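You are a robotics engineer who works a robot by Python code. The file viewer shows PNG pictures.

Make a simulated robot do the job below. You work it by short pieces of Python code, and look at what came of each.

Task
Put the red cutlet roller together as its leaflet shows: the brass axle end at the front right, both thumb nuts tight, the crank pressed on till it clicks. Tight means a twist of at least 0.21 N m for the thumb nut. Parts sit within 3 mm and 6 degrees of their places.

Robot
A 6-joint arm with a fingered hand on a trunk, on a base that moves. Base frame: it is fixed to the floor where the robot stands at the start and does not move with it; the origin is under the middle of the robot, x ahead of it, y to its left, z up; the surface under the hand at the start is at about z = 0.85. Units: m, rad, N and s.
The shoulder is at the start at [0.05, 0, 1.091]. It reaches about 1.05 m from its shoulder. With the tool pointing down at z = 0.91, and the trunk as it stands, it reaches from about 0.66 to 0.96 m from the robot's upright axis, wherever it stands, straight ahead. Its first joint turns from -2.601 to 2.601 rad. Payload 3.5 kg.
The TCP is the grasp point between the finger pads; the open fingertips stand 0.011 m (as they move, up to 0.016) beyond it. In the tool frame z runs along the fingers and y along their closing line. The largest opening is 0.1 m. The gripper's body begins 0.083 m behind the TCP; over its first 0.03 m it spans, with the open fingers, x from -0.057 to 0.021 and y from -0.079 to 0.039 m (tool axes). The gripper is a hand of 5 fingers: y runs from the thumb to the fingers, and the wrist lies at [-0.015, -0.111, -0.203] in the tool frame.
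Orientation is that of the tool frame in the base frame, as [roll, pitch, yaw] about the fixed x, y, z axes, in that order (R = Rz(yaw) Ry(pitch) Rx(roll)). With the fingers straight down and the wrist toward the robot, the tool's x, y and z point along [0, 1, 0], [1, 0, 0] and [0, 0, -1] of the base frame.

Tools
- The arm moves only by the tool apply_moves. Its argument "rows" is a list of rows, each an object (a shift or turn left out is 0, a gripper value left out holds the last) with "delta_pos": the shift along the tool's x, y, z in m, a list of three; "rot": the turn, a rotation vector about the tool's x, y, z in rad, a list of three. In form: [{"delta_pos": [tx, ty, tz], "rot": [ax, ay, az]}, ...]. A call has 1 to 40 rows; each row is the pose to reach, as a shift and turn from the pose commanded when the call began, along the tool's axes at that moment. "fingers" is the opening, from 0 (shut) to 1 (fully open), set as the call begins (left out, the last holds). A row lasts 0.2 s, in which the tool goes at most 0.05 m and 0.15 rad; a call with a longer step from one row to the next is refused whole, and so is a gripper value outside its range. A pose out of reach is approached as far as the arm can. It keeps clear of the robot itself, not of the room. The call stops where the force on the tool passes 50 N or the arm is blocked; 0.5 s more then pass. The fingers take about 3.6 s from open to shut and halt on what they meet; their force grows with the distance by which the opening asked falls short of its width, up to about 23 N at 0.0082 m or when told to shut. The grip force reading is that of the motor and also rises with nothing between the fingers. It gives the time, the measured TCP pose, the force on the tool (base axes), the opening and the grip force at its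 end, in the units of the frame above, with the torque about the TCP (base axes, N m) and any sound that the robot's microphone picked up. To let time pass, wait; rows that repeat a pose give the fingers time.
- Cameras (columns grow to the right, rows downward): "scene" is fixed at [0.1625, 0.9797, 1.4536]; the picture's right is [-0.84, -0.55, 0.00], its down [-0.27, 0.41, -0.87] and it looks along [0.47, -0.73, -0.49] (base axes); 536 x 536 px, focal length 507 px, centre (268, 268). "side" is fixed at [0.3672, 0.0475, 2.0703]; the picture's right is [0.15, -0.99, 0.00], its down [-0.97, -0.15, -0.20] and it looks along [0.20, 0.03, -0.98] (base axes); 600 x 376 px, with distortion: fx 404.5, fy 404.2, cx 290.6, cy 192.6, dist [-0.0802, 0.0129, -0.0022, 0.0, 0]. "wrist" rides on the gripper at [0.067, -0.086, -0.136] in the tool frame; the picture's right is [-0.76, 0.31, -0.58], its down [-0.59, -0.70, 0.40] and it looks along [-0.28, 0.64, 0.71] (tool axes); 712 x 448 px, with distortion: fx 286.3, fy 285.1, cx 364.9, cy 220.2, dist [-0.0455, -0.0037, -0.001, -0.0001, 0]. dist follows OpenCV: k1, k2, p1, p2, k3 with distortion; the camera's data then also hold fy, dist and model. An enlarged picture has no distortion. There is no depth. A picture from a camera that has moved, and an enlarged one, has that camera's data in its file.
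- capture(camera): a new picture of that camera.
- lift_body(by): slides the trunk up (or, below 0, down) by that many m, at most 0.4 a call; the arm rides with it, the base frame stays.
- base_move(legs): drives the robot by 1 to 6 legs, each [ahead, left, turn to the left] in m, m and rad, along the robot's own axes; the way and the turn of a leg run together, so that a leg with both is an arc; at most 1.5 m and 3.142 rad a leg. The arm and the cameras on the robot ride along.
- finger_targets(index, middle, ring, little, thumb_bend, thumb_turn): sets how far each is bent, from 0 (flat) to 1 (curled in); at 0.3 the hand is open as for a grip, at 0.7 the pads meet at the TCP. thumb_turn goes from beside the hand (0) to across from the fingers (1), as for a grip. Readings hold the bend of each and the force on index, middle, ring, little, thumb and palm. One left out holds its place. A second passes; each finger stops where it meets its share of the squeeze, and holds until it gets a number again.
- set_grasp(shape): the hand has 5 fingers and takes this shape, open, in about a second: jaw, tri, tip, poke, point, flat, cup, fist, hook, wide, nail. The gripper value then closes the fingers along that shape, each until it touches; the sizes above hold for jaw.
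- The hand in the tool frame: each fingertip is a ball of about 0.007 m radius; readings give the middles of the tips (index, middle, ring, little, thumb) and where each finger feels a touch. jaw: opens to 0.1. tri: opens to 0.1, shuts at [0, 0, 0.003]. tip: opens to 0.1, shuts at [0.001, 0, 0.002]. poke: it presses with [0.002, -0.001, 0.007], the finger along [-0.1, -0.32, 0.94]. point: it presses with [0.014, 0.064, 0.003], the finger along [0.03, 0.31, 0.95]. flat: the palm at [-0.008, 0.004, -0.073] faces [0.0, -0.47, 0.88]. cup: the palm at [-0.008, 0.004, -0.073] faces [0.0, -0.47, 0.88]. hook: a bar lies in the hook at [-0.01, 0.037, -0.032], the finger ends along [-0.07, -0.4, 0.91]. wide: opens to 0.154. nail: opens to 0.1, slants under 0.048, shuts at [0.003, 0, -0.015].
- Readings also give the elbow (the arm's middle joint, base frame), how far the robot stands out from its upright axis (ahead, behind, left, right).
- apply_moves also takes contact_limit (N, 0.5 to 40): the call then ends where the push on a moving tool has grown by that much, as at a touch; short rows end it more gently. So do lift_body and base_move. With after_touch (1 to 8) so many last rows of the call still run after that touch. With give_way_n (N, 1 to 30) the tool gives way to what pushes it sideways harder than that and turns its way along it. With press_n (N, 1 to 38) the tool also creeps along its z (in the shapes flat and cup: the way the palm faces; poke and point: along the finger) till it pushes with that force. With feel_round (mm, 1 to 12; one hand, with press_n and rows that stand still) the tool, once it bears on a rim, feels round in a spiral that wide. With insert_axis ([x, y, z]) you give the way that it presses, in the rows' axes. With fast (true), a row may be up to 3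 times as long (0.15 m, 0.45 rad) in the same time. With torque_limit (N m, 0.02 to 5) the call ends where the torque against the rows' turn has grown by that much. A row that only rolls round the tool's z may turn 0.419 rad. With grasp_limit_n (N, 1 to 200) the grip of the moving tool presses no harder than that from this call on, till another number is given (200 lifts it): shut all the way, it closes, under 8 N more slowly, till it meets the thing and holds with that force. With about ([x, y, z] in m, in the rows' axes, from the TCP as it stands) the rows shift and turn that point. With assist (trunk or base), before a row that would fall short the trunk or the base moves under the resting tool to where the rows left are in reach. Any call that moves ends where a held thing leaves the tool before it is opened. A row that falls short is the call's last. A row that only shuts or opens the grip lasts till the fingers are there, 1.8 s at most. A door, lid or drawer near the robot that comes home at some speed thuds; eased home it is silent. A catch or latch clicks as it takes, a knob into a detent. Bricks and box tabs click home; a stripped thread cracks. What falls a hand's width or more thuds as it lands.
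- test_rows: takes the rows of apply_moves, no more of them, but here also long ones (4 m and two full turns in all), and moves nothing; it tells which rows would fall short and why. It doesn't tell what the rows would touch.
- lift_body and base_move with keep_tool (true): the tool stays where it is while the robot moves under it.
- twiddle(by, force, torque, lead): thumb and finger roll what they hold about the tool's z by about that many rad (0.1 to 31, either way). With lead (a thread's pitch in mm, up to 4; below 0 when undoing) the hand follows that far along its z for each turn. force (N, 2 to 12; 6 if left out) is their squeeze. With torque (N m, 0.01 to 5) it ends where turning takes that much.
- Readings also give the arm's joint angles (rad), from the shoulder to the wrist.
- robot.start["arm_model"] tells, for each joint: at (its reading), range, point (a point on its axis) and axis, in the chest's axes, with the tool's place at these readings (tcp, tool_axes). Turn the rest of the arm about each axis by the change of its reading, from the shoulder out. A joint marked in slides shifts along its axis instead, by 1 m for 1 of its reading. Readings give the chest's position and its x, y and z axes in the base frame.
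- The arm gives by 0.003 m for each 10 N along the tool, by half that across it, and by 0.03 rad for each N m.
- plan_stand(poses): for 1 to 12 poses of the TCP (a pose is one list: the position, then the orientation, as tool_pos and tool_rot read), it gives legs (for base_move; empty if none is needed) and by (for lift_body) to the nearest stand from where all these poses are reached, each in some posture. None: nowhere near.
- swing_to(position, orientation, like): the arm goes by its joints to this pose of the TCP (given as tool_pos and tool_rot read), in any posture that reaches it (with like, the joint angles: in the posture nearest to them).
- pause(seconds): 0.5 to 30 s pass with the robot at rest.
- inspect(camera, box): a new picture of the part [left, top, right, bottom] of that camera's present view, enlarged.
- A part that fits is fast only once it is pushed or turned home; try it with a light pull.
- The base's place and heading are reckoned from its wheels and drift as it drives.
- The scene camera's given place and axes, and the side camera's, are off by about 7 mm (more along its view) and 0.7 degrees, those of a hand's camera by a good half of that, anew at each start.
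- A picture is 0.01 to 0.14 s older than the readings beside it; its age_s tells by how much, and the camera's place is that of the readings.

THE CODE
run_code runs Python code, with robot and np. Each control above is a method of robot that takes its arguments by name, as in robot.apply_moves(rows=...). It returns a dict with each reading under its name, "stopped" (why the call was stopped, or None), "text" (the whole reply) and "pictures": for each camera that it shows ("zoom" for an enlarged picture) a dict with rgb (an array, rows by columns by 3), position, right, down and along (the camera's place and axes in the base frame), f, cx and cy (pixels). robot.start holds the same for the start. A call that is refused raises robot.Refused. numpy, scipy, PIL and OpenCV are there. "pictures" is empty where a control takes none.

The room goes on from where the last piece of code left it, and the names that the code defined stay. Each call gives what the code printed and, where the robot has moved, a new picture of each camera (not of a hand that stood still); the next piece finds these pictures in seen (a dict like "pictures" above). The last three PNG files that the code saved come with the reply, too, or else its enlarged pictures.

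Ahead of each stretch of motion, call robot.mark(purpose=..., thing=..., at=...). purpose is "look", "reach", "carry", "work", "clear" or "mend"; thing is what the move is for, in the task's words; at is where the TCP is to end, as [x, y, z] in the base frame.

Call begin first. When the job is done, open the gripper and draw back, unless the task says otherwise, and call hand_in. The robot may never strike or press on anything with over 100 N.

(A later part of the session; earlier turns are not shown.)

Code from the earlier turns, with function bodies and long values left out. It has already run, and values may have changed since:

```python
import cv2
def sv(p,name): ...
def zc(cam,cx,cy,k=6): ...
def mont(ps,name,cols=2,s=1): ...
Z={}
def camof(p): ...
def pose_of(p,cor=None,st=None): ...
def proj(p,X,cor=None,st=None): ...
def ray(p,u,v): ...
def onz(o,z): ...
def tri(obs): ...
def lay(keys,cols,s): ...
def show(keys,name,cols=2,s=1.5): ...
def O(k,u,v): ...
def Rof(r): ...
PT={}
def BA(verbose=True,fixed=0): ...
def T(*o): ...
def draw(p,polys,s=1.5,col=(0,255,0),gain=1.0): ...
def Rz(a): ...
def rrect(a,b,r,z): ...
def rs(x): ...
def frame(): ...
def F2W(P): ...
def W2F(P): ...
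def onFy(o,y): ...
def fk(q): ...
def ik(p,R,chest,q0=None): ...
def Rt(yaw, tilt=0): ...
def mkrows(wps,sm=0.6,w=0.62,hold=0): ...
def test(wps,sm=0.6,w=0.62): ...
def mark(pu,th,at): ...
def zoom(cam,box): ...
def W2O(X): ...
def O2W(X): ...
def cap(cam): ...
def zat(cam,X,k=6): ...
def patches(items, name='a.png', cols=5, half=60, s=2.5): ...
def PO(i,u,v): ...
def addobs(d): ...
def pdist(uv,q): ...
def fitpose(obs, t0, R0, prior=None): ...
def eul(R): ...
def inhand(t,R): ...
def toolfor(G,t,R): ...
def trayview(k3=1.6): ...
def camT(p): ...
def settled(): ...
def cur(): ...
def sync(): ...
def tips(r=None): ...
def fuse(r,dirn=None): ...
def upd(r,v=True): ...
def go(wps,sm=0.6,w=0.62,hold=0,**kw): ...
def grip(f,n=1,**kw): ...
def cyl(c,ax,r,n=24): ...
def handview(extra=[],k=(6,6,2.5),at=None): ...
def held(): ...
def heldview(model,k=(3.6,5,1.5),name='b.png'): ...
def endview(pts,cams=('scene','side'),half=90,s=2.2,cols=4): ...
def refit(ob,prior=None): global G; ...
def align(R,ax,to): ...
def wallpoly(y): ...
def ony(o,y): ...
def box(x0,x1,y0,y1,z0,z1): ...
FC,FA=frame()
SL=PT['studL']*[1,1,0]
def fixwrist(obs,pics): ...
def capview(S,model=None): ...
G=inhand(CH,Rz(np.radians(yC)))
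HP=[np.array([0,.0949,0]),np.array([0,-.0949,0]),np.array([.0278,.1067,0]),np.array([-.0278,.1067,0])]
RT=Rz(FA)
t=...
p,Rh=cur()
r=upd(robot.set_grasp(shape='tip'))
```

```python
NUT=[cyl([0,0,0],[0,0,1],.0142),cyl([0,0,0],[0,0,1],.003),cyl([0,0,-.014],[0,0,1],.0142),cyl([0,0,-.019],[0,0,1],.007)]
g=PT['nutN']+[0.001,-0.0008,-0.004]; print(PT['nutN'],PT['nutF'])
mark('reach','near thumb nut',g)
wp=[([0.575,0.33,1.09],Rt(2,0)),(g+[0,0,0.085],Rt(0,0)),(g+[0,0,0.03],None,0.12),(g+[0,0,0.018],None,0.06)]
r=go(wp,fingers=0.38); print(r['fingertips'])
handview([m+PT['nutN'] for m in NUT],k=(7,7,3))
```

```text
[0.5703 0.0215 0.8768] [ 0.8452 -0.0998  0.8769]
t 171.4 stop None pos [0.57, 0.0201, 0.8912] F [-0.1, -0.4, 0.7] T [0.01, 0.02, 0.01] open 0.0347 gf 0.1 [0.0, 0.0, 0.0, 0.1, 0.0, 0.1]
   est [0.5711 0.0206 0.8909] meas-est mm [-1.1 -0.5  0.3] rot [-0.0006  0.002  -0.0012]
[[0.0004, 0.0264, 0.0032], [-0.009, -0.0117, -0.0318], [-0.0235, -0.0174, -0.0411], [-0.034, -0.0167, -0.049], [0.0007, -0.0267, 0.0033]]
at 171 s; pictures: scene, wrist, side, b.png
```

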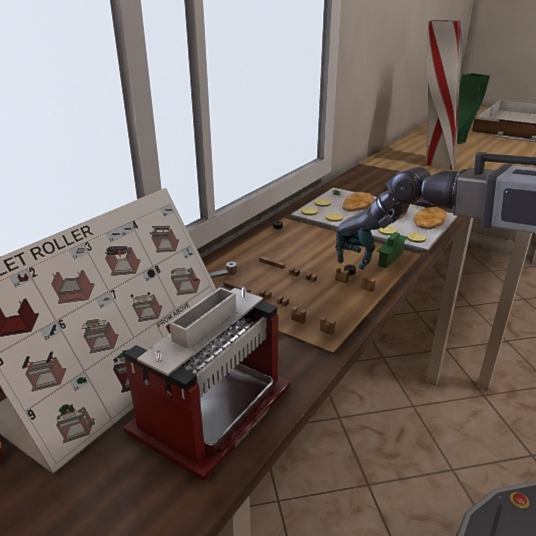

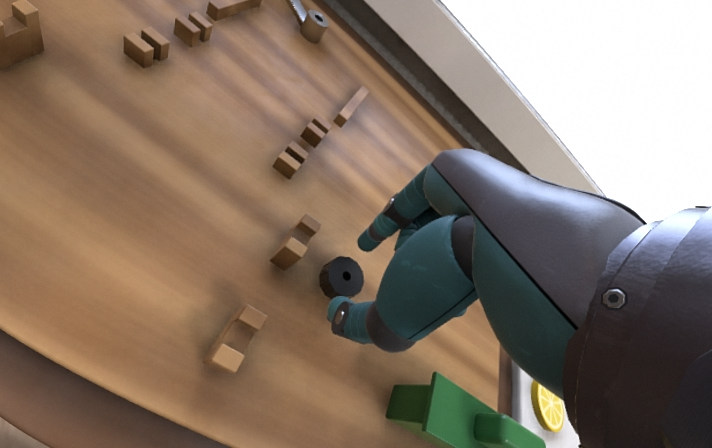

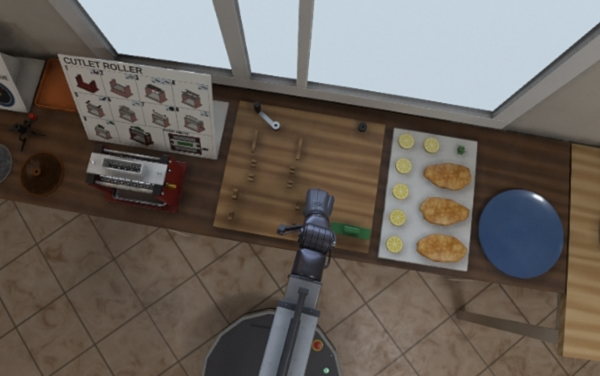

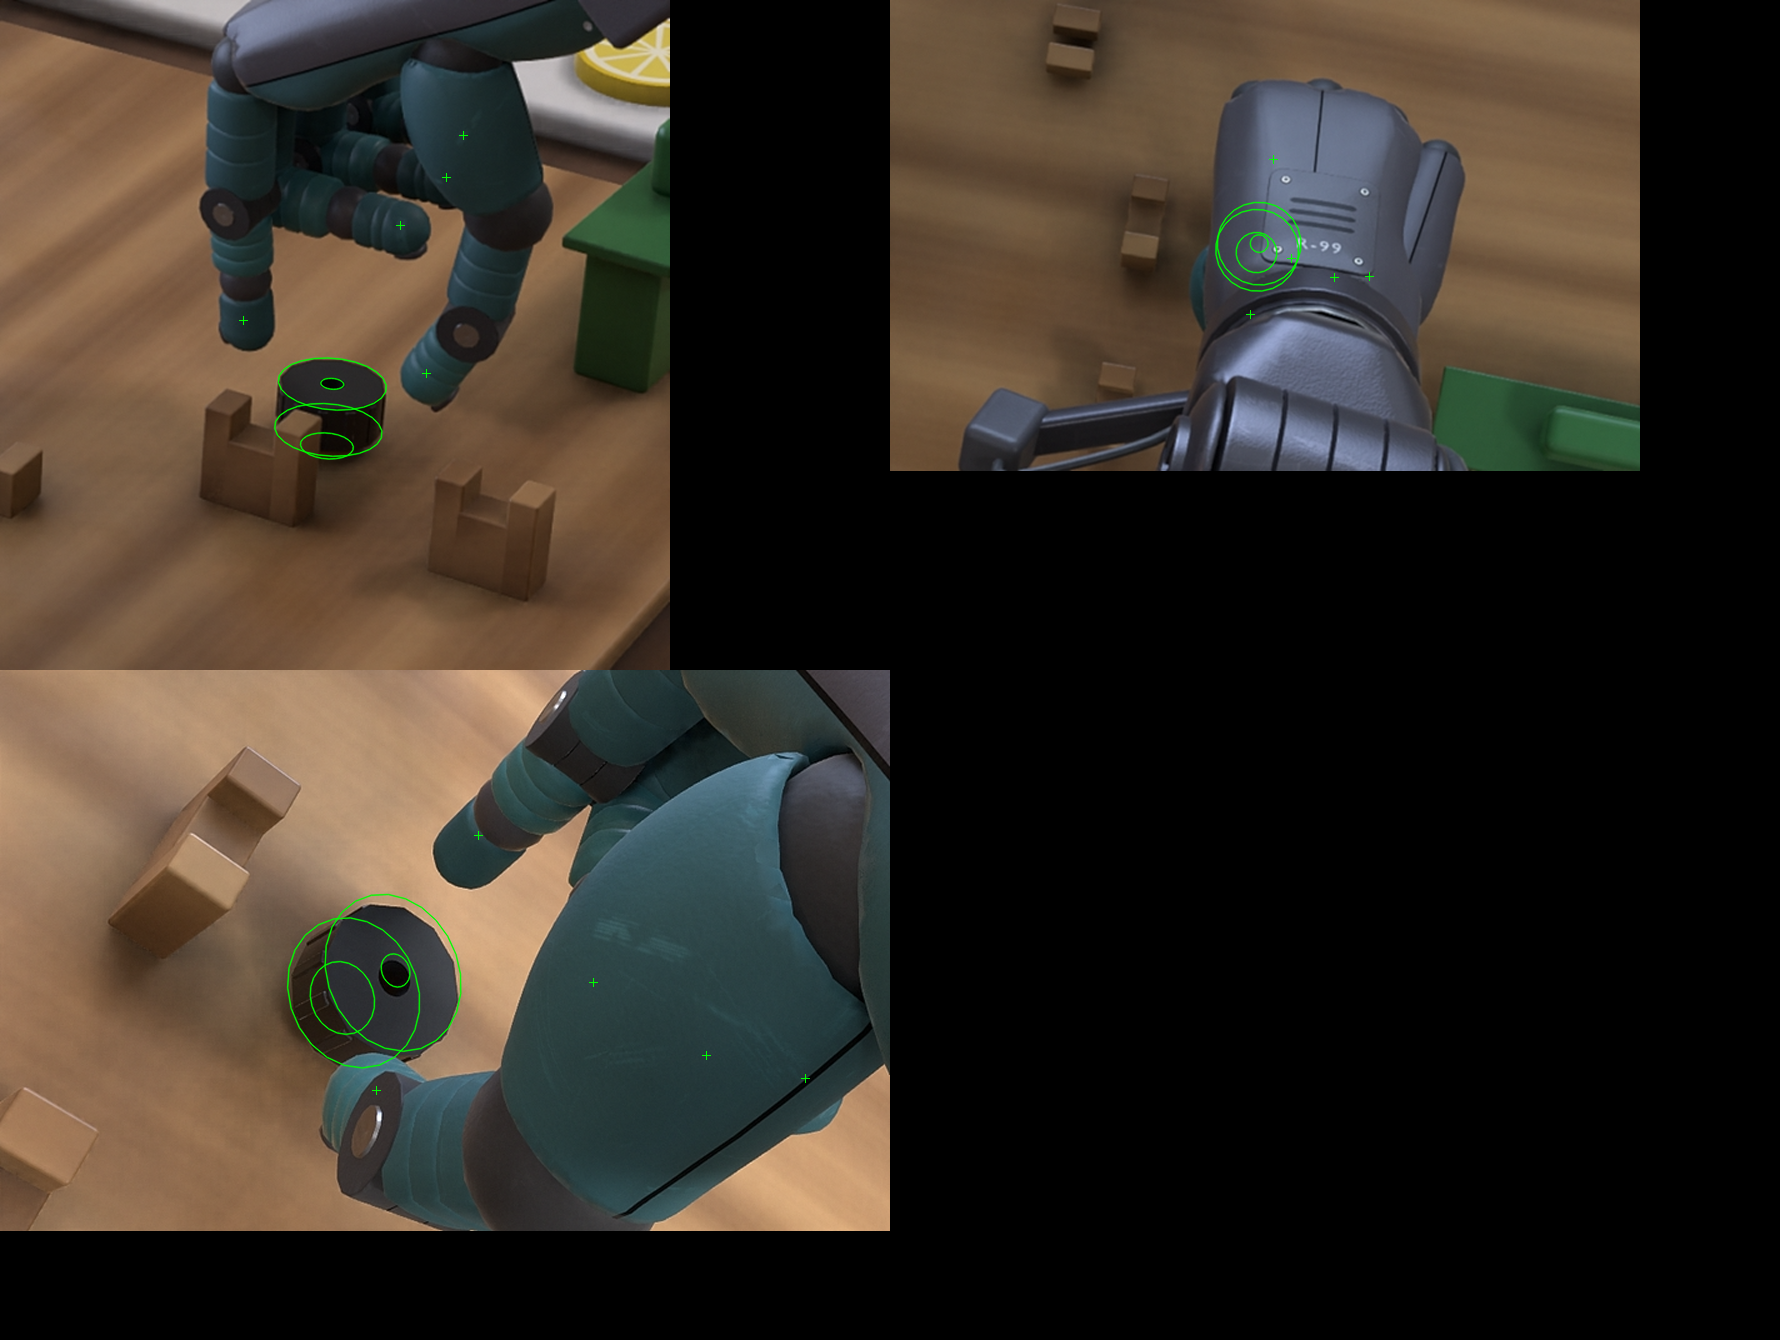

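```python
ps,Rs=settled(); X=onz(O('h3',393.5,978),PT['nutN'][2]); e=Rs.T@(X-ps); print(ps,e, cur()[1].T@(PT['nutN']-cur()[0]))
e2=cur()[1].T@(PT['nutN']-cur()[0]); em=(e+e2)/2
g=cur()[0]+cur()[1]@[em[0]-0.0005,em[1],0]; g[2]=0.8730
r=go([(g+[0,0,0.008],None,0.04),(g,None,0.04)],sm=0.3)
r=grip(0.0,grasp_limit_n=8); print(r['fingertips'])
G=inhand(PT['nutN'],np.eye(3)); heldview(NUT,(7,7,4))
```

```text
[0.5688 0.0193 0.8902] [ 0.0021 -0.0001  0.0133] [ 0.0009 -0.0008  0.0141]
t 172.4 stop None pos [0.5702, 0.0223, 0.8725] F [-0.4, -0.9, 0.2] T [0.0, -0.04, -0.01] open 0.0347 gf 0.0 [0.0, 0.0, 0.1, 0.1, 0.0, 0.1]
   est [0.5706 0.0217 0.8729] meas-est mm [-0.4  0.6 -0.4] rot [-0.0005  0.0017 -0.001 ]
t 173.9 stop None pos [0.5705, 0.0228, 0.8719] F [0.4, 0.5, -0.2] T [0.01, -0.01, 0.03] open 0.0197 gf 8.1 [7.5, 0.0, 0.0, 0.0, 7.5, 0.0]
   + mean force : [-0.02, -0.07, 0.01]
   + touch : [[0.0008, 0.0105, 0.0029], None, None, None, [0.0006, -0.0156, 0.0032]]
   est [0.5706 0.0219 0.8727] meas-est mm [-0.1  0.9 -0.8] rot [-0.0004  0.0014 -0.0009]
[[0.0013, 0.0149, 0.0022], [-0.0086, -0.0149, -0.0401], [-0.023, -0.0187, -0.048], [-0.0317, -0.0163, -0.0573], [0.0003, -0.0208, 0.0029]]
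at 174 s; pictures: scene, wrist, side, b.png
```

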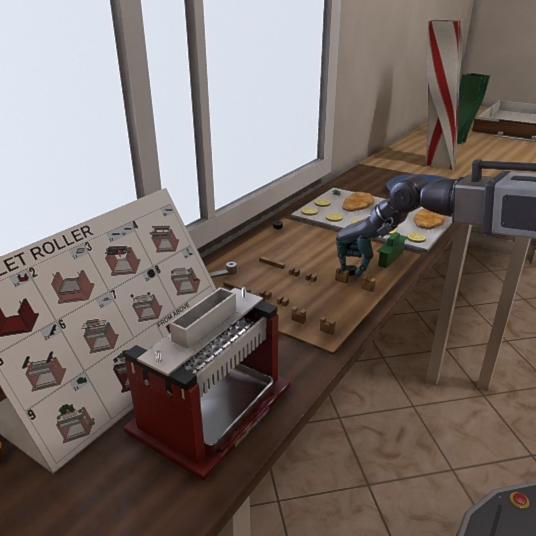

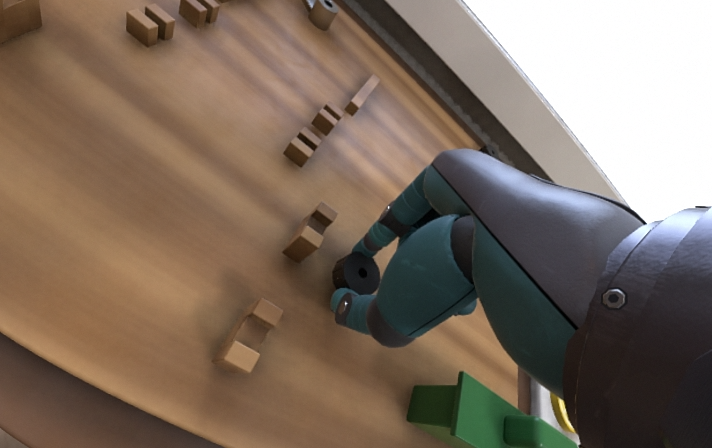

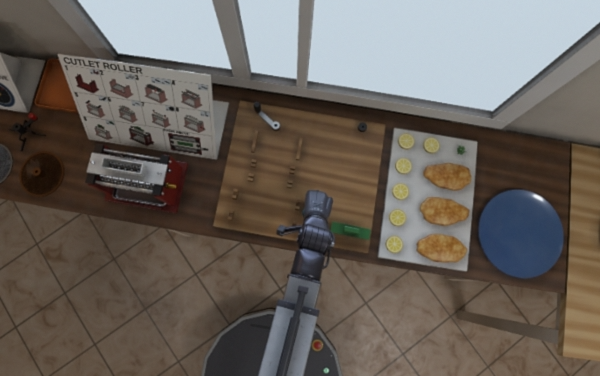

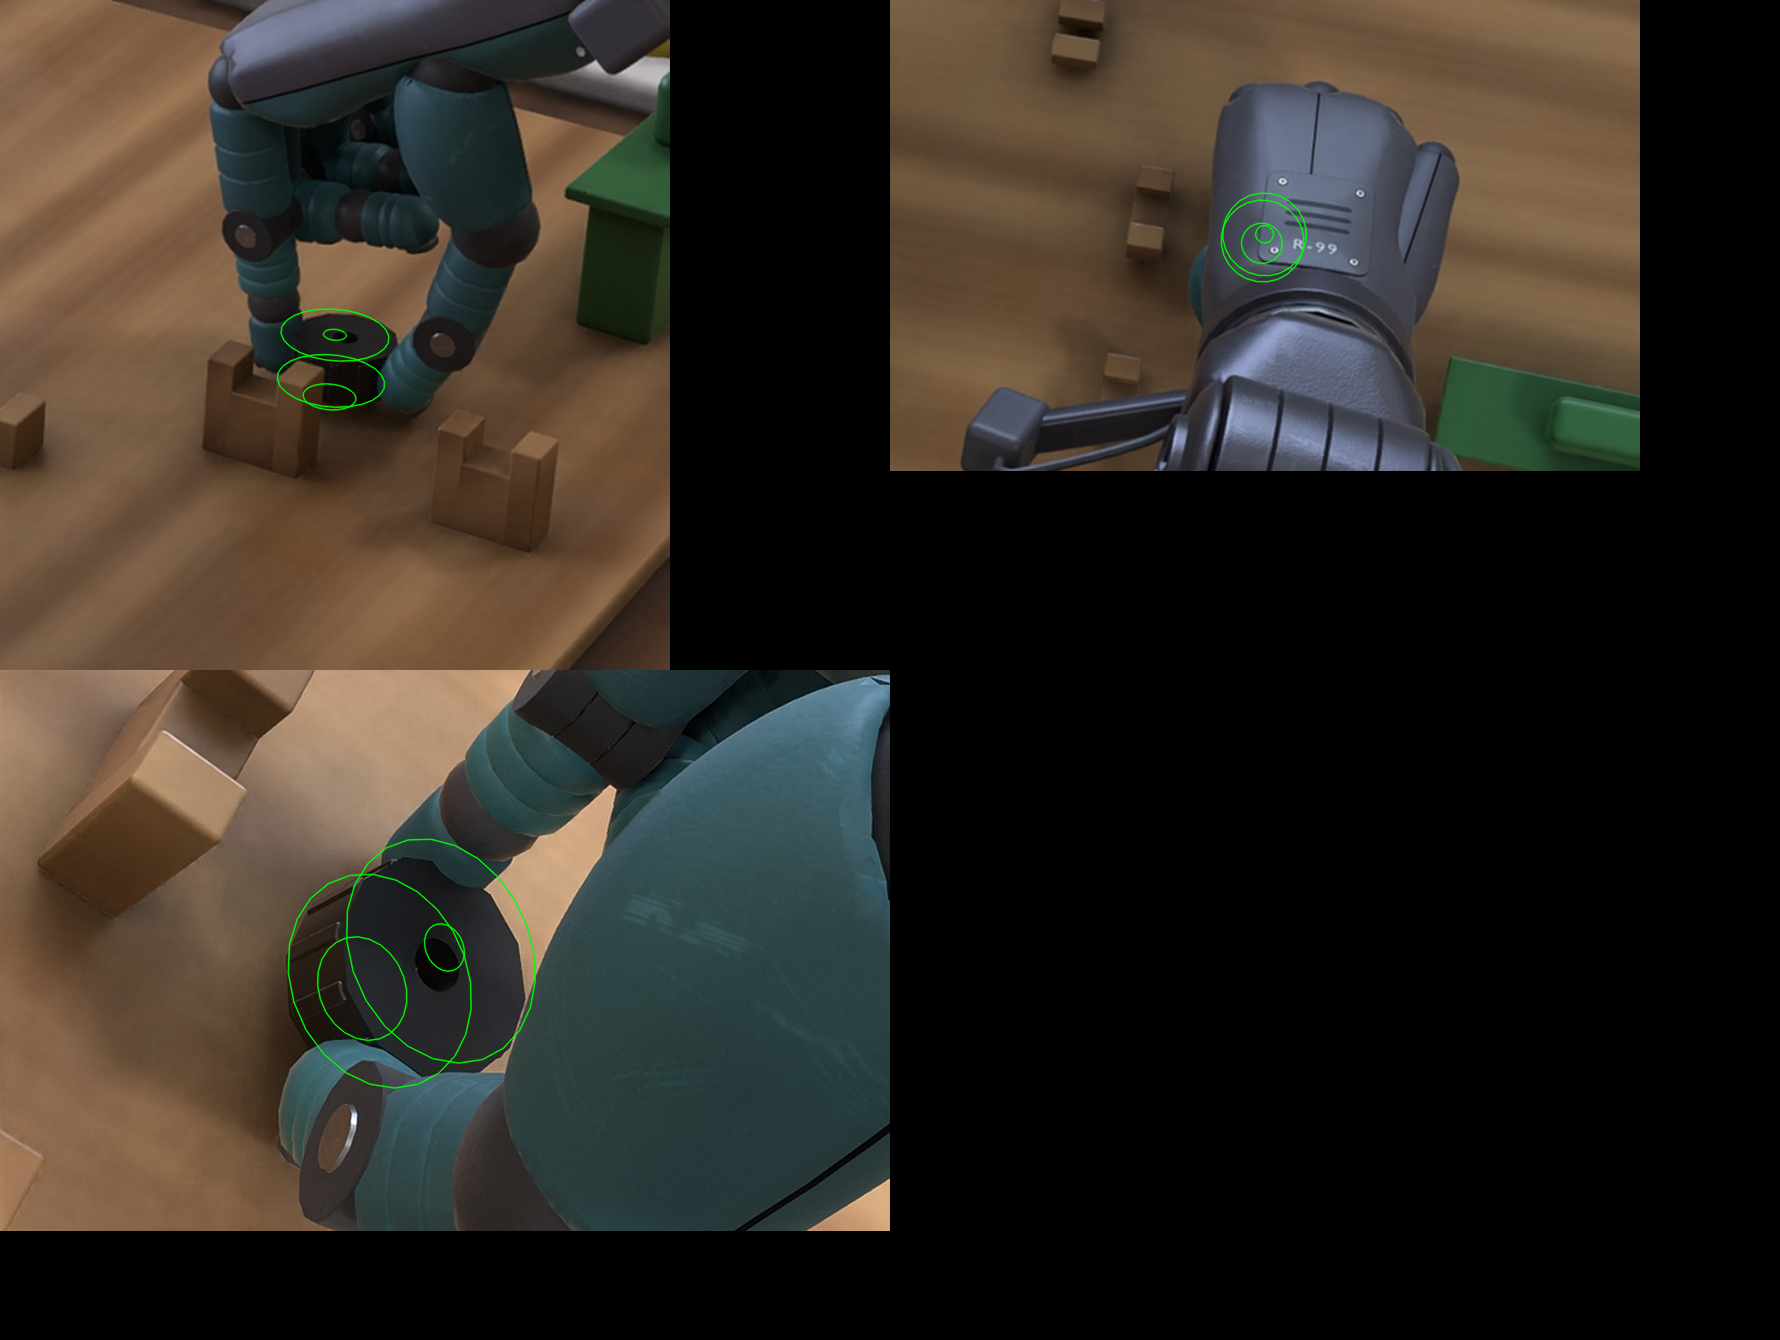

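```python
G=inhand(PT['nutN']+[-0.0025,0,0],np.eye(3))
mark('carry','near thumb nut',SL+[0,0,1.046])
p,Rh=cur(); RT=Rz(np.radians(25))
wp=[(p+[0,0,0.035],None,0.07),([0.57,0.06,1.02],None,0.17),([0.57,0.33,1.10],Rt(12),0.2),(*toolfor(G,SL+[0,-0.02,1.098],RT),0.2),(*toolfor(G,SL+[0,0,1.088],RT),0.1),(*toolfor(G,SL+[0,0,1.059],RT),0.05)]
r=go(wp,sm=0.7); print(r['fingertips'])
def nutview(S,model=NUT,zz=1.04):
    t,R=held(); Z['h1']=zat('scene',S+[0,0,zz],10);Z['h3']=zat('wrist',S+[0,0,zz],3.5)
    lay(['h1','h3'],2,1.25); mont([draw(Z[k],[],1.25,gain=2) for k in ['h1','h3']]+[draw(Z[k],[m@R.T+t for m in model]+[np.array([S+[0,0,1.017],S+[0,0,1.033]])],1.25,gain=1.5) for k in ['h1','h3']],'a.png')
nutview(SL)
```

```text
t 180.1 stop None pos [0.5774, 0.6278, 1.0542] F [0.7, -0.1, 0.4] T [0.02, 0.0, -0.02] open 0.0198 gf 7.6 [7.9, 0.0, 0.1, 0.0, 7.9, 0.0]
   + touch : [[0.0013, 0.0099, 0.0025], None, None, None, [0.0016, -0.0158, 0.0029]]
   est [0.5763 0.6273 1.0547] meas-est mm [ 1.1  0.5 -0.5] rot [-0.0024  0.0032  0.0046]
[[0.0013, 0.0149, 0.0022], [-0.0076, -0.0152, -0.0491], [-0.0229, -0.0191, -0.0555], [-0.032, -0.0172, -0.0631], [0.001, -0.0207, 0.0027]]
at 180 s; pictures: scene, wrist, side, a.png
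```

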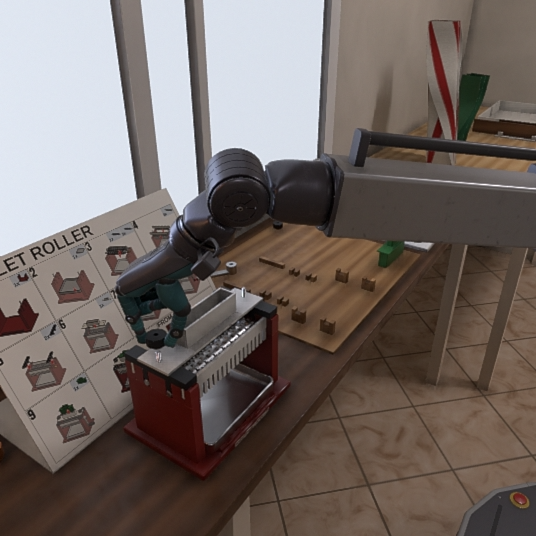

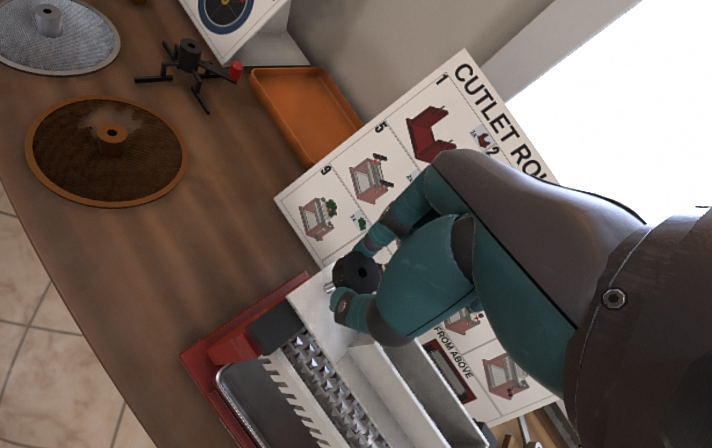

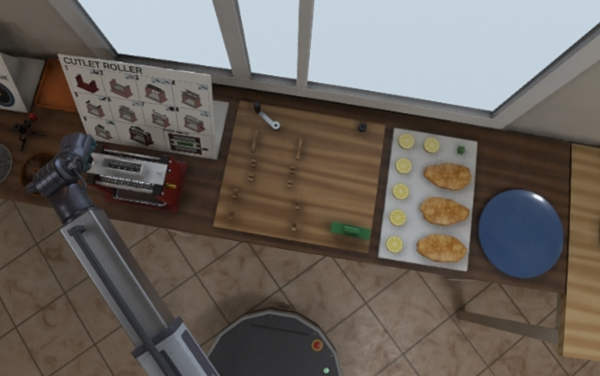

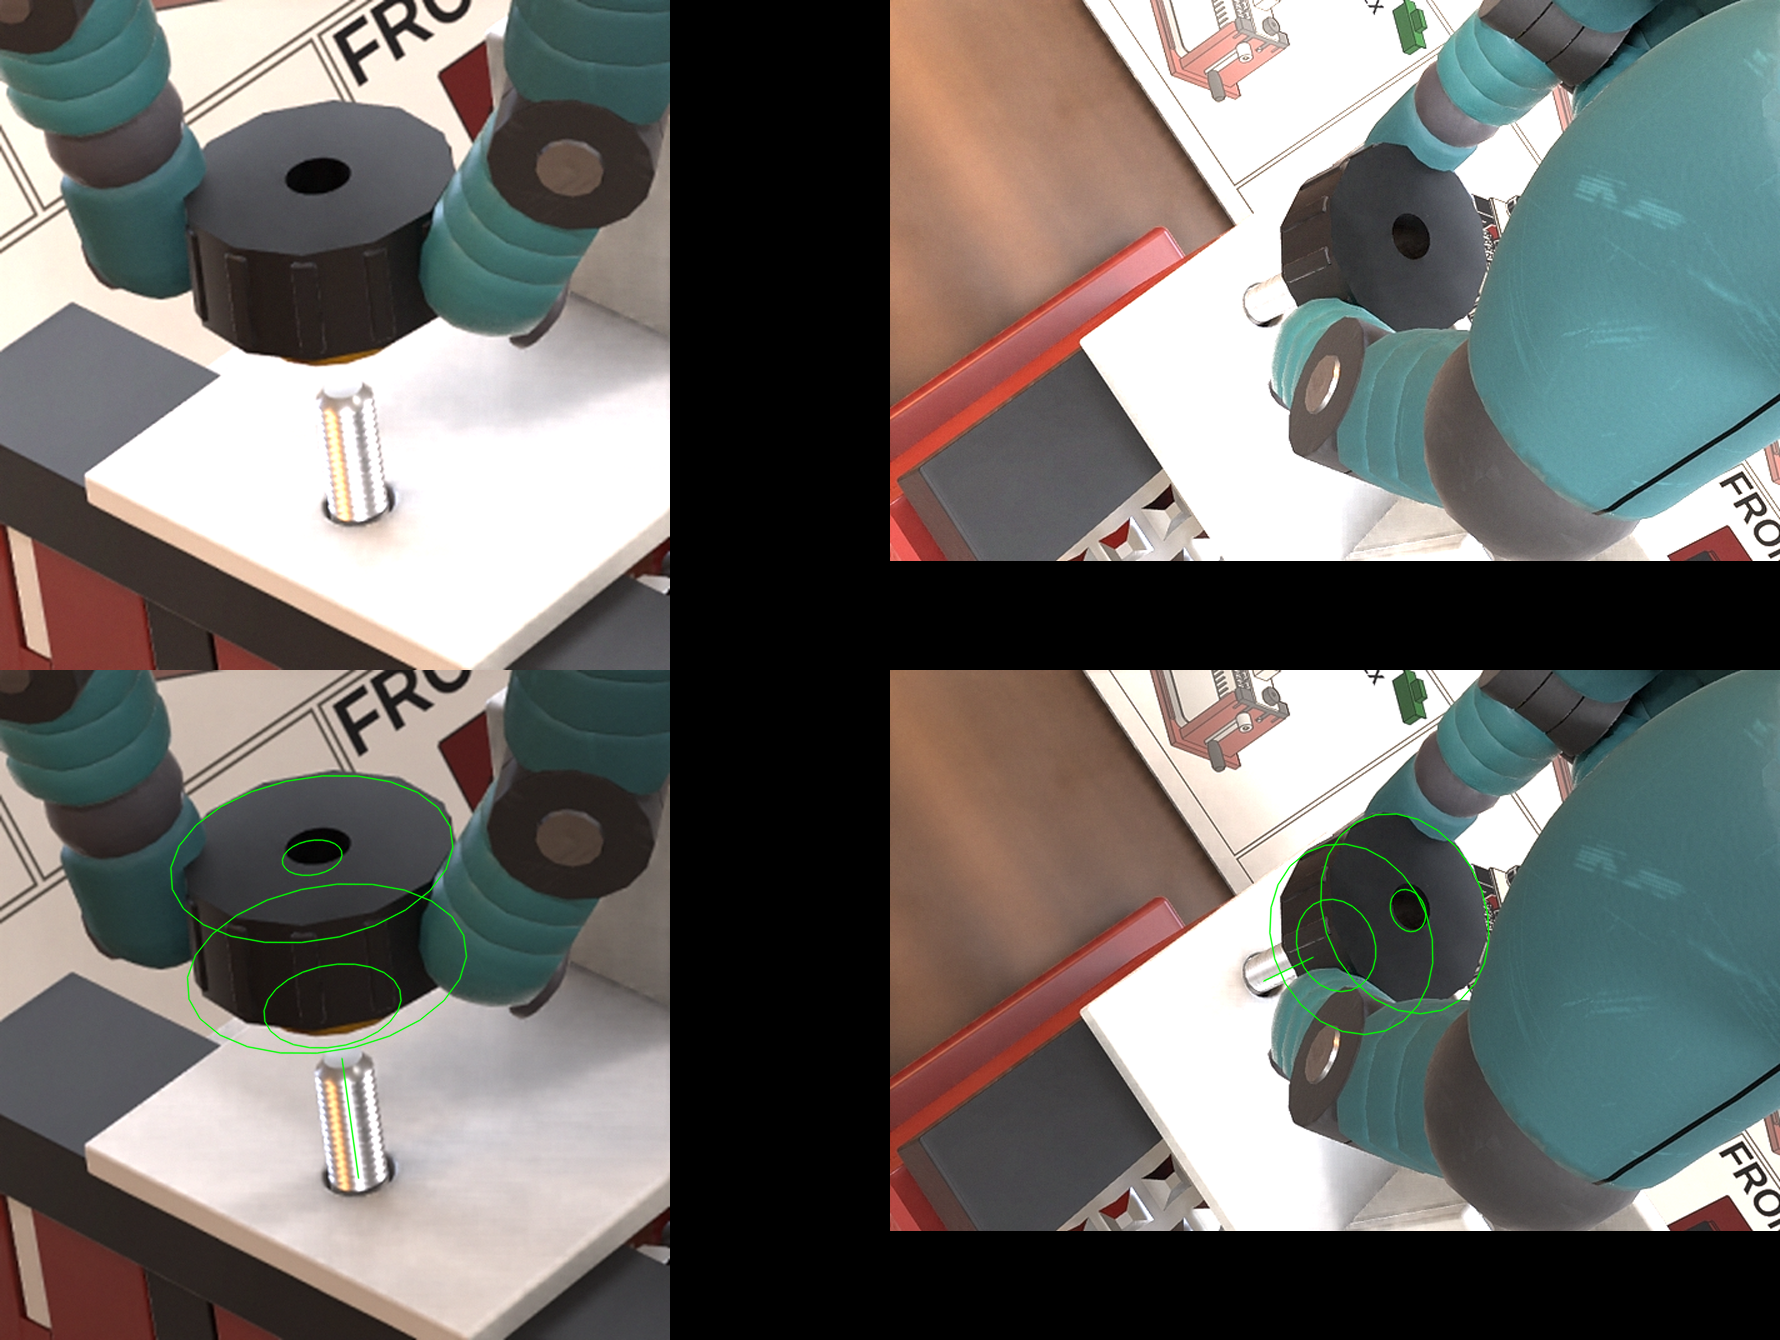

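```python
hole=onz(O('h1',358,503),1.017); print(hole-SL)
fixwrist([(hole,O('h3',1264,302)),(hole+Rz(FA)@[-.0278,.0125,0],O('h3',1080,343)),(F2W([-.056,.1057,1.013]),O('h3',920,472))],[])
VS=[(340,100),(399,108),(441,131),(452,166),None,(369,237),(299,252),(232,244),(191,217),None,(228,133),(280,108)]
def nutfit(VS,hs,hw,rad=0.0136):
    t,R=held(); a0=onz(O('h1',*VS[0]),t[2])-onz(O('h1',*hs),t[2]); a0=R.T@a0; a0=np.arctan2(a0[1],a0[0])
    ob=[((rad*np.cos(a0-i*np.pi/6),rad*np.sin(a0-i*np.pi/6),0),O('h1',*v)) for i,v in enumerate(VS) if v]
    ob+=[((0,0,0),O('h1',*hs))]*2+[((0,0,0),O('h3',*hw))]*3
    t,R=refit(ob,prior=np.array([1,1,1,2,2,0.01])); print('axis',R[:,2]); return t,R
t,R=nutfit(VS,(318,175),(1411,236)); print(t-SL,G[0])
```

```text
[ 0.0007 -0.0006  1.017 ]
wrist fix [-0.0007 -0.0011  0.0015 -0.0006  0.0001 -0.0015] [-0.2  0.4  1.2 -0.7 -0.9  0.3]
res mm [ 0.3 -0.3  0.6 -0.3  0.4 -0.   0.   0.2 -0.3  0.1 -0.3 -0.1 -0.1 -0.1  0.  -0.1 -1.1  0.6 -0.6  0.1  0.2 -0.2  0.2 -0.2 -0.2  0.2 -0.2  0.2 -0.2  0.2]
part in frame [0.0002 0.0937 1.06  ] [ 1.3509  1.6042 25.6944]
axis [ 0.0354 -0.0094  0.9993]
[ 0.0002 -0.0011  1.06  ] [-0.0015 -0.0033 -0.0053]
at 180 s; pictures: none, as the robot has not moved
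```

```python
NUT=[cyl([0,0,0],[0,0,1],.0134),cyl([0,0,0],[0,0,1],.0032),cyl([0,0,-.014],[0,0,1],.0134),cyl([0,0,-.019],[0,0,1],.007)]
G=inhand(t,RT)
r=go([(*toolfor(G,SL+[0,0,1.056],RT),0.01),(*toolfor(G,SL+[0,0,1.038],RT),0.01)],sm=0.1,contact_limit=3)
print(held()[0]-SL); nutview(SL)
```

```text
t 182.9 stop None pos [0.5776, 0.6278, 1.0334] F [-0.3, -0.6, 0.8] T [-0.01, 0.03, 0.01] open 0.0199 gf 7.5 [8.0, 0.0, 0.0, 0.0, 8.2, 0.0]
   + touch : [[0.0016, 0.0097, 0.003], None, None, None, [0.0023, -0.0164, 0.003]]
   est [0.5763 0.6283 1.0329] meas-est mm [ 1.3 -0.5  0.5] rot [-0.002   0.0027  0.0039]
[ 0.0002 -0.0001  1.0381]
at 183 s; pictures: scene, wrist, side, a.png
```

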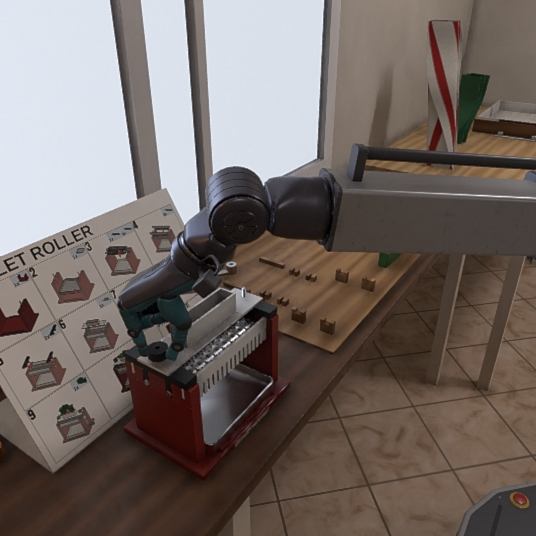

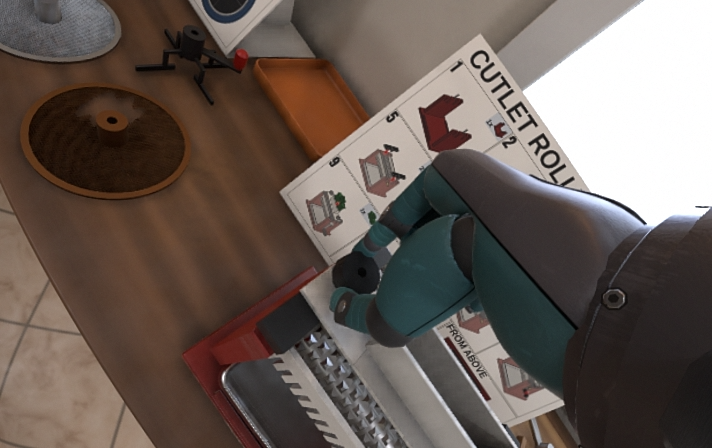

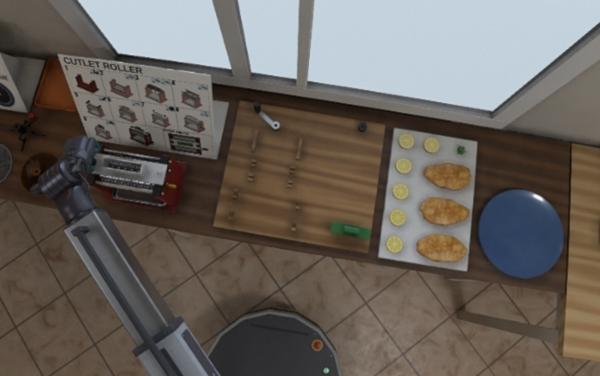

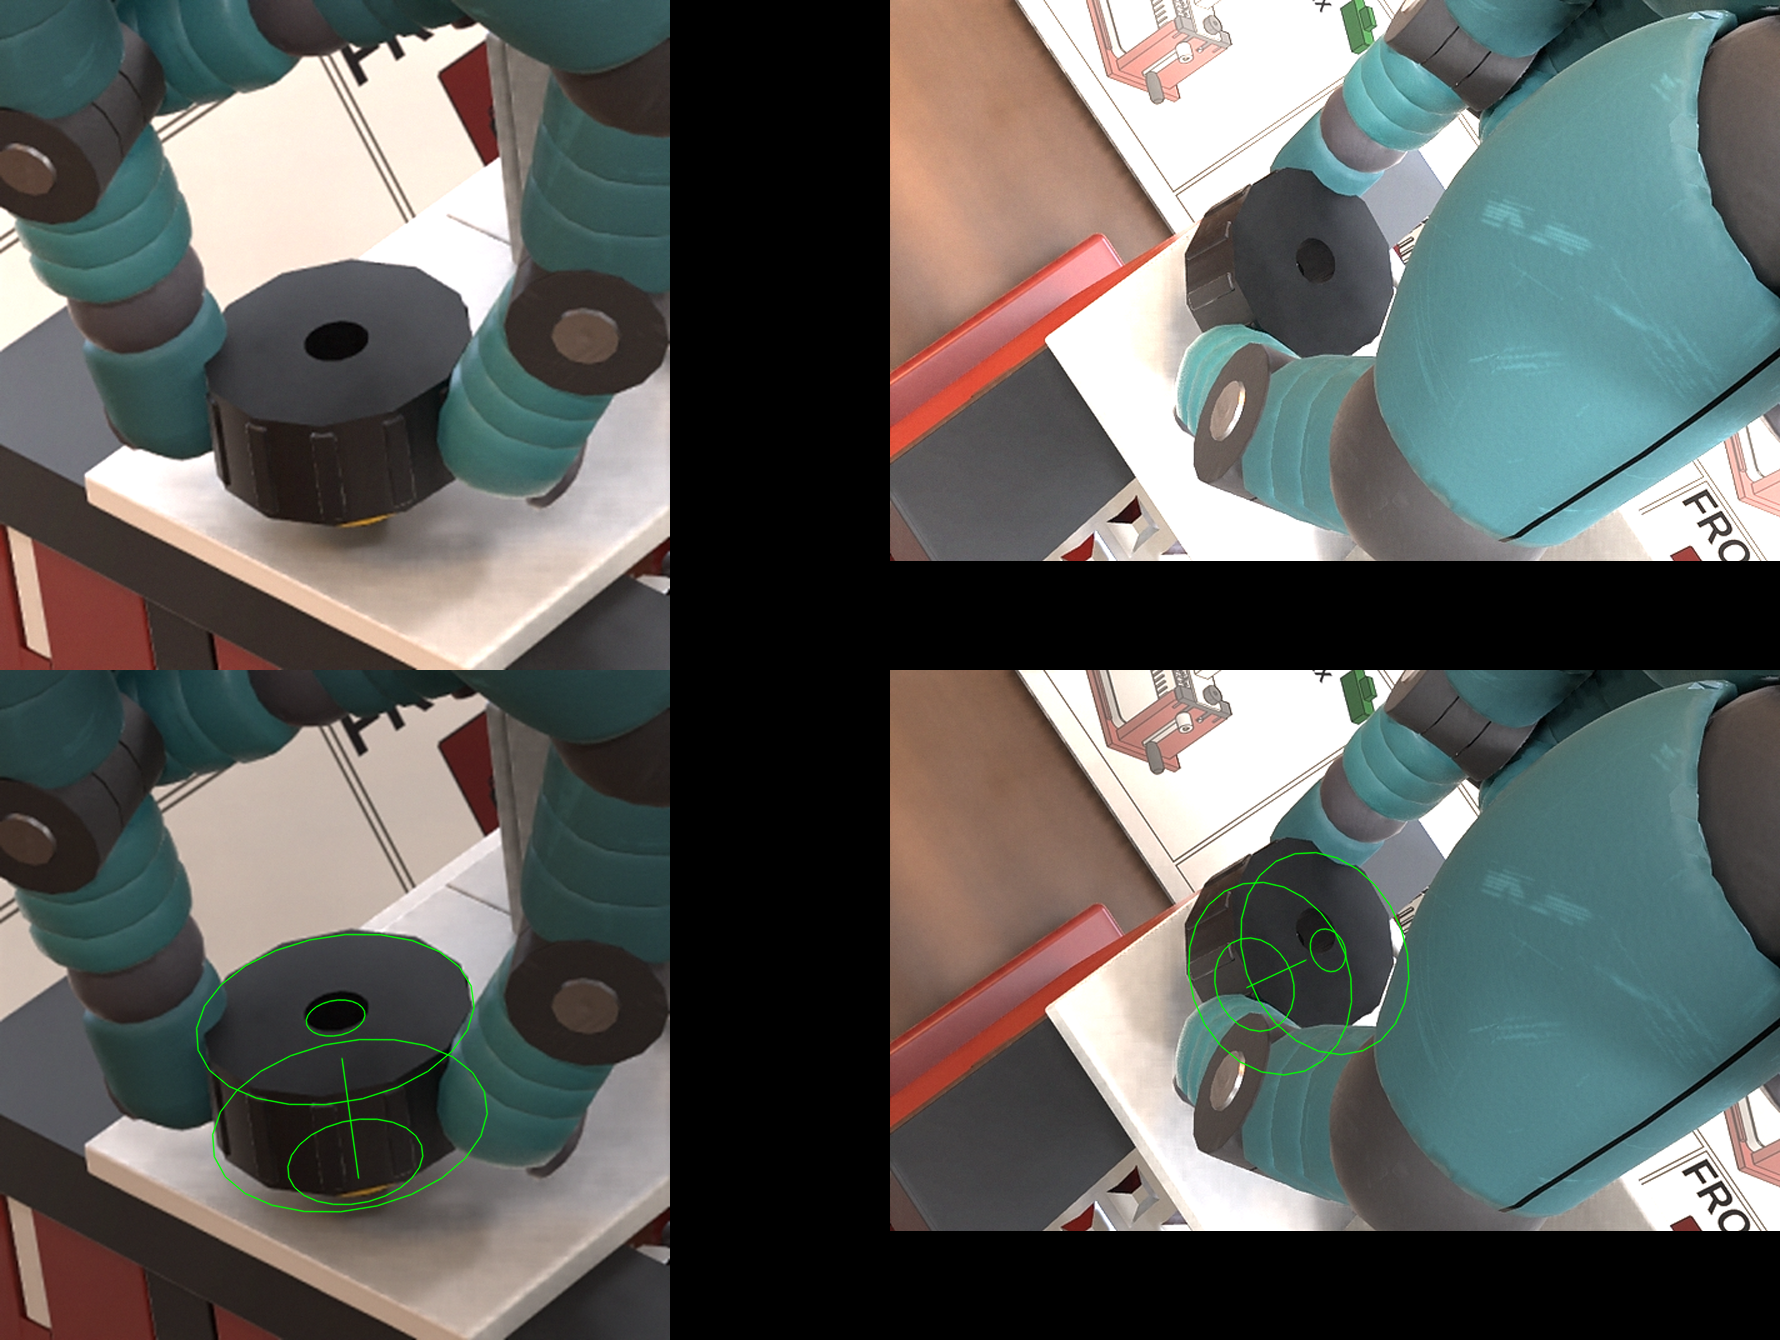

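```python
mark('work','near thumb nut',cur()[0]-[0,0,0.003])
r=go([(cur()[0]-[0,0,0.002],None,0.006)],sm=0.1,contact_limit=2.5)
def nutz(S,name='n'):
    p=zat('scene',S+[0,0,1.037],10); g=p['rgb'].astype(float).mean(2); g=cv2.GaussianBlur(g,(0,0),1)
    uv=proj(p,S+[0,0,1.037]); yy,xx=np.mgrid[:g.shape[0],:g.shape[1]]; sc=p['f']/np.linalg.norm(S+[0,0,1.037]-p['position'])
    roi=((xx-uv[0])/(0.007*sc))**2+((yy-uv[1])/(0.0055*sc))**2<1
    th=(np.percentile(g[roi],3)+np.median(g[roi]))/2; m=roi&(g<th); u,v=xx[m].mean()+.5,yy[m].mean()+.5
    zs=np.linspace(1.025,1.05,501); e=np.linalg.norm(proj(p,S+np.outer(zs,[0,0,1]))-[u,v],axis=1)
    print('nut top z',zs[e.argmin()].round(5),'side err mm',round(e.min()/sc*1000,2),'px',m.sum()); Z[name]=p; return zs[e.argmin()]
nutz(SL,'n0')
r=upd(robot.twiddle(by=6.3,lead=1.0,force=6,torque=0.25)); print(r['text']); fuse(r,np.array([0,0,1.]))
nutz(SL,'n1'); mont([draw(Z[k],[],1.25,gain=2) for k in ['n0','n1']],'a.png')
```

```text
t 183.6 stop None pos [0.5775, 0.6278, 1.0331] F [0.5, -0.7, 3.6] T [-0.01, 0.03, -0.01] open 0.0199 gf 7.9 [8.4, 0.0, 0.1, 0.0, 8.4, 0.0]
   + touch : [[0.0007, 0.0098, 0.0032], None, None, None, [0.0017, -0.0162, 0.0028]]
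   est [0.5765 0.6283 1.0312] meas-est mm [ 1.  -0.5  1.9] rot [-0.0017  0.0023  0.0033]
nut top z 1.0391 side err mm 0.1 px 1222
t 206.1 stop None pos [0.5771, 0.6287, 1.0311] F [0.3, 0.7, -0.8] T [0.0, -0.02, 0.03] open 0.0255 gf 0.0 [0.1, 0.0, 0.0, 0.0, 0.1, 0.1]
   + fingers rolled : 6.318
   + strokes : 11
time_s: 206.1
tool_pos: [0.5771, 0.6287, 1.0311]
tool_rot: [3.139, -0.004, 2.003]
force: [0.3, 0.7, -0.8]
wrist_torque: [0.0, -0.02, 0.03]
opening: 0.0255
grasp_force: 0.0
shape: tip
bend: [0.6, 0.94, 0.96, 0.99, 0.59, 1.0]
finger forces: [0.1, 0.0, 0.0, 0.0, 0.1, 0.1]
fingertips: [[0.0071, 0.0182, 0.0041], [-0.0082, -0.0126, -0.0367], [-0.0241, -0.0161, -0.0452], [-0.0331, -0.016, -0.0534], [-0.007, -0.0232, 0.0034]]
joint angles: [-0.757, 1.684, 0.0, 0.262, -0.216, -1.07, 0.37]
elbow: [0.4111, 0.497, 1.2236]
trunk travel left (down, up): [-0.645, 0.065]
robot x, y, heading: [-0.1029, 0.0588, -0.002]
stands out: [0.73, 0.332, 0.607, 0.32]
chest position: [-0.1044, 0.0622, 1.1515]
chest axes: [[1.0, -0.0012, 0.0007], [0.0012, 1.0, -0.0018], [-0.0007, 0.0018, 1.0]]
fingers rolled: 6.318
strokes: 11
   est [0.5766 0.6283 1.0311] meas-est mm [ 0.5  0.4 -0. ] rot [-0.0015  0.002   0.0028]
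nut top z 1.03775 side err mm 0.1 px 1241
at 206 s; pictures: scene, wrist, side, a.png
```

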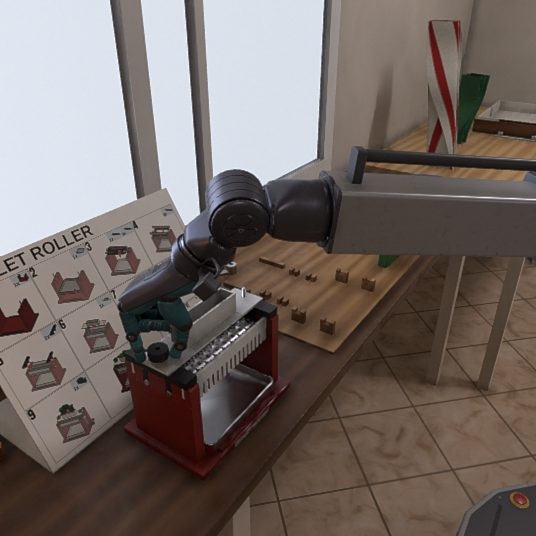

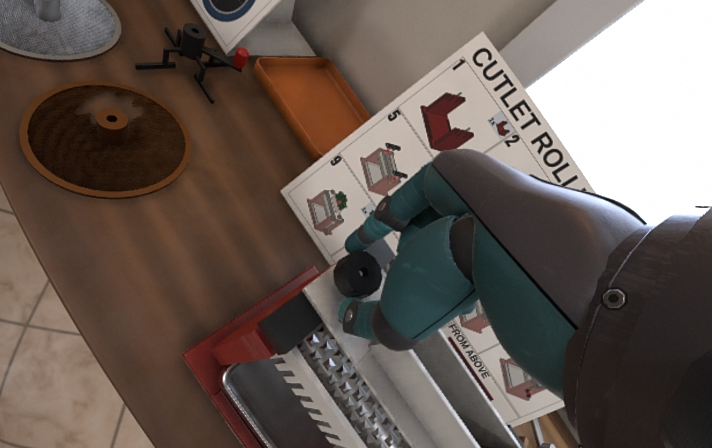

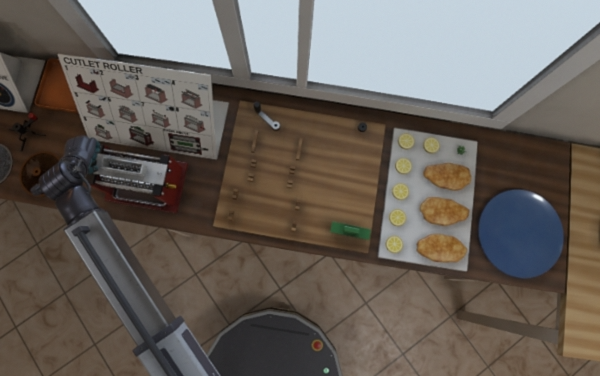

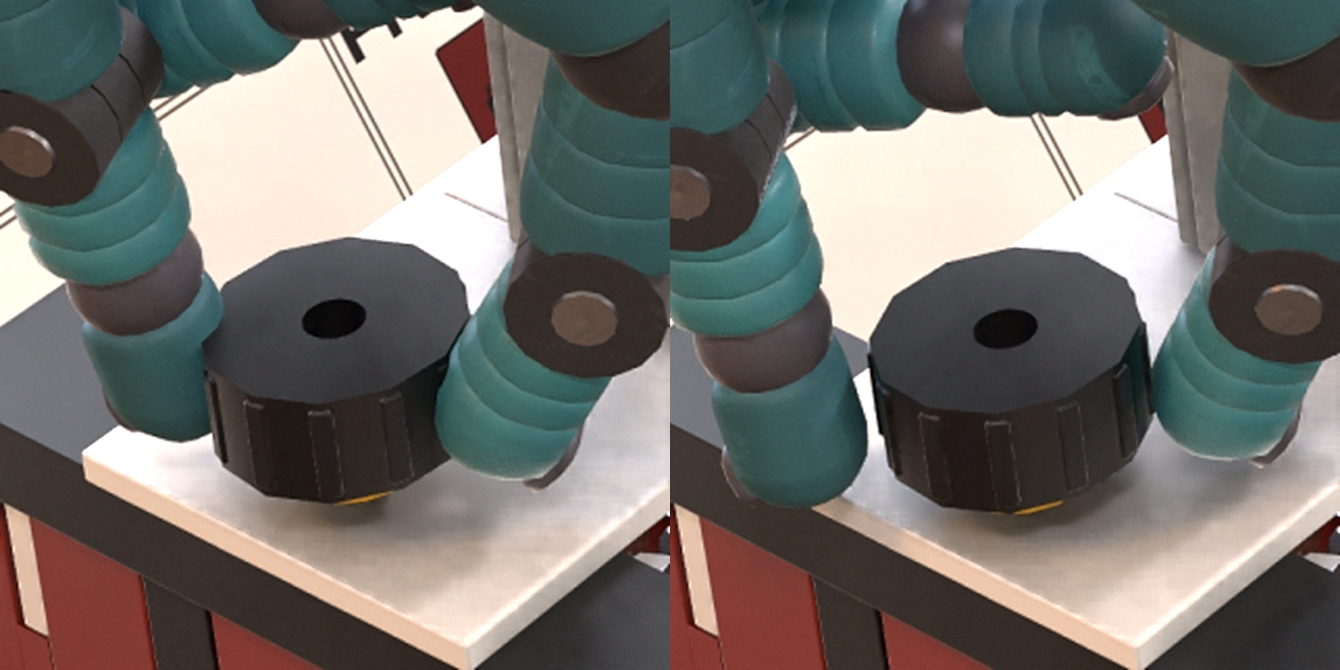

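```python
p,Rh=cur()
r=go([(p+Rh@[0.0003,-0.0025,-0.0015],None,0.01)],sm=0.1,fingers=0.33,grasp_limit_n=200); print(r['fingertips'])
r=upd(robot.twiddle(by=15,lead=1.25,force=6,torque=0.28)); print(r['text']); fuse(r,np.array([0,0,1.]))
nutz(SL,'n0'); mont([draw(Z[k],[],1.25,gain=2) for k in ['n1','n0']],'a.png')
```

```text
t 206.9 stop None pos [0.5742, 0.6271, 1.0315] F [0.3, -0.4, 0.0] T [0.01, -0.01, -0.01] open 0.0292 gf 0.1 [0.1, 0.1, 0.0, 0.0, 0.0, 0.0]
   est [0.5742 0.6275 1.032 ] meas-est mm [-0.  -0.4 -0.5] rot [-0.0012  0.0017  0.0024]
[[0.0004, 0.0231, 0.0045], [-0.0081, -0.0116, -0.0321], [-0.0237, -0.0177, -0.0402], [-0.033, -0.0157, -0.0489], [0.0001, -0.0236, 0.0029]]
t 273.7 stop the twist at the wrist rose to the torque asked for pos [0.575, 0.6267, 1.0276] F [-0.3, 0.4, 0.3] T [0.0, -0.01, -0.02] open 0.0312 gf 0.1 [0.1, 0.0, 0.0, 0.1, 0.3, 0.0]
   + mean force : [0.63, -0.06, 1.41]
   + fingers rolled : 14.731
   + strokes : 23
time_s: 273.7
tool_pos: [0.575, 0.6267, 1.0276]
tool_rot: [-3.135, -0.008, 0.964]
force: [-0.3, 0.4, 0.3]
mean force: [0.63, -0.06, 1.41]
wrist_torque: [0.0, -0.01, -0.02]
opening: 0.0312
grasp_force: 0.1
shape: tip
bend: [0.59, 0.94, 0.96, 0.98, 0.57, 1.0]
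finger forces: [0.1, 0.0, 0.0, 0.1, 0.3, 0.0]
fingertips: [[0.0012, 0.02, 0.0048], [-0.0078, -0.0133, -0.0367], [-0.0239, -0.0187, -0.0443], [-0.0331, -0.0169, -0.0531], [-0.0015, -0.0231, 0.0022]]
joint angles: [-0.859, 1.67, 0.0, 0.335, -0.632, -1.581, 1.433]
elbow: [0.4092, 0.5979, 1.2224]
trunk travel left (down, up): [-0.645, 0.065]
robot x, y, heading: [-0.103, 0.0588, -0.002]
stands out: [0.72, 0.332, 0.698, 0.32]
chest position: [-0.1045, 0.0623, 1.1515]
chest axes: [[1.0, -0.0011, 0.0008], [0.0011, 1.0, -0.0019], [-0.0008, 0.0019, 1.0]]
fingers rolled: 14.731
strokes: 23
stopped: the twist at the wrist rose to the torque asked for
   est [0.5743 0.6274 1.0276] meas-est mm [ 0.7 -0.7 -0. ] rot [0.0019 0.0076 1.041 ]
nut top z 1.03735 side err mm 4.96 px 945
at 274 s; pictures: scene, wrist, side, a.png
```

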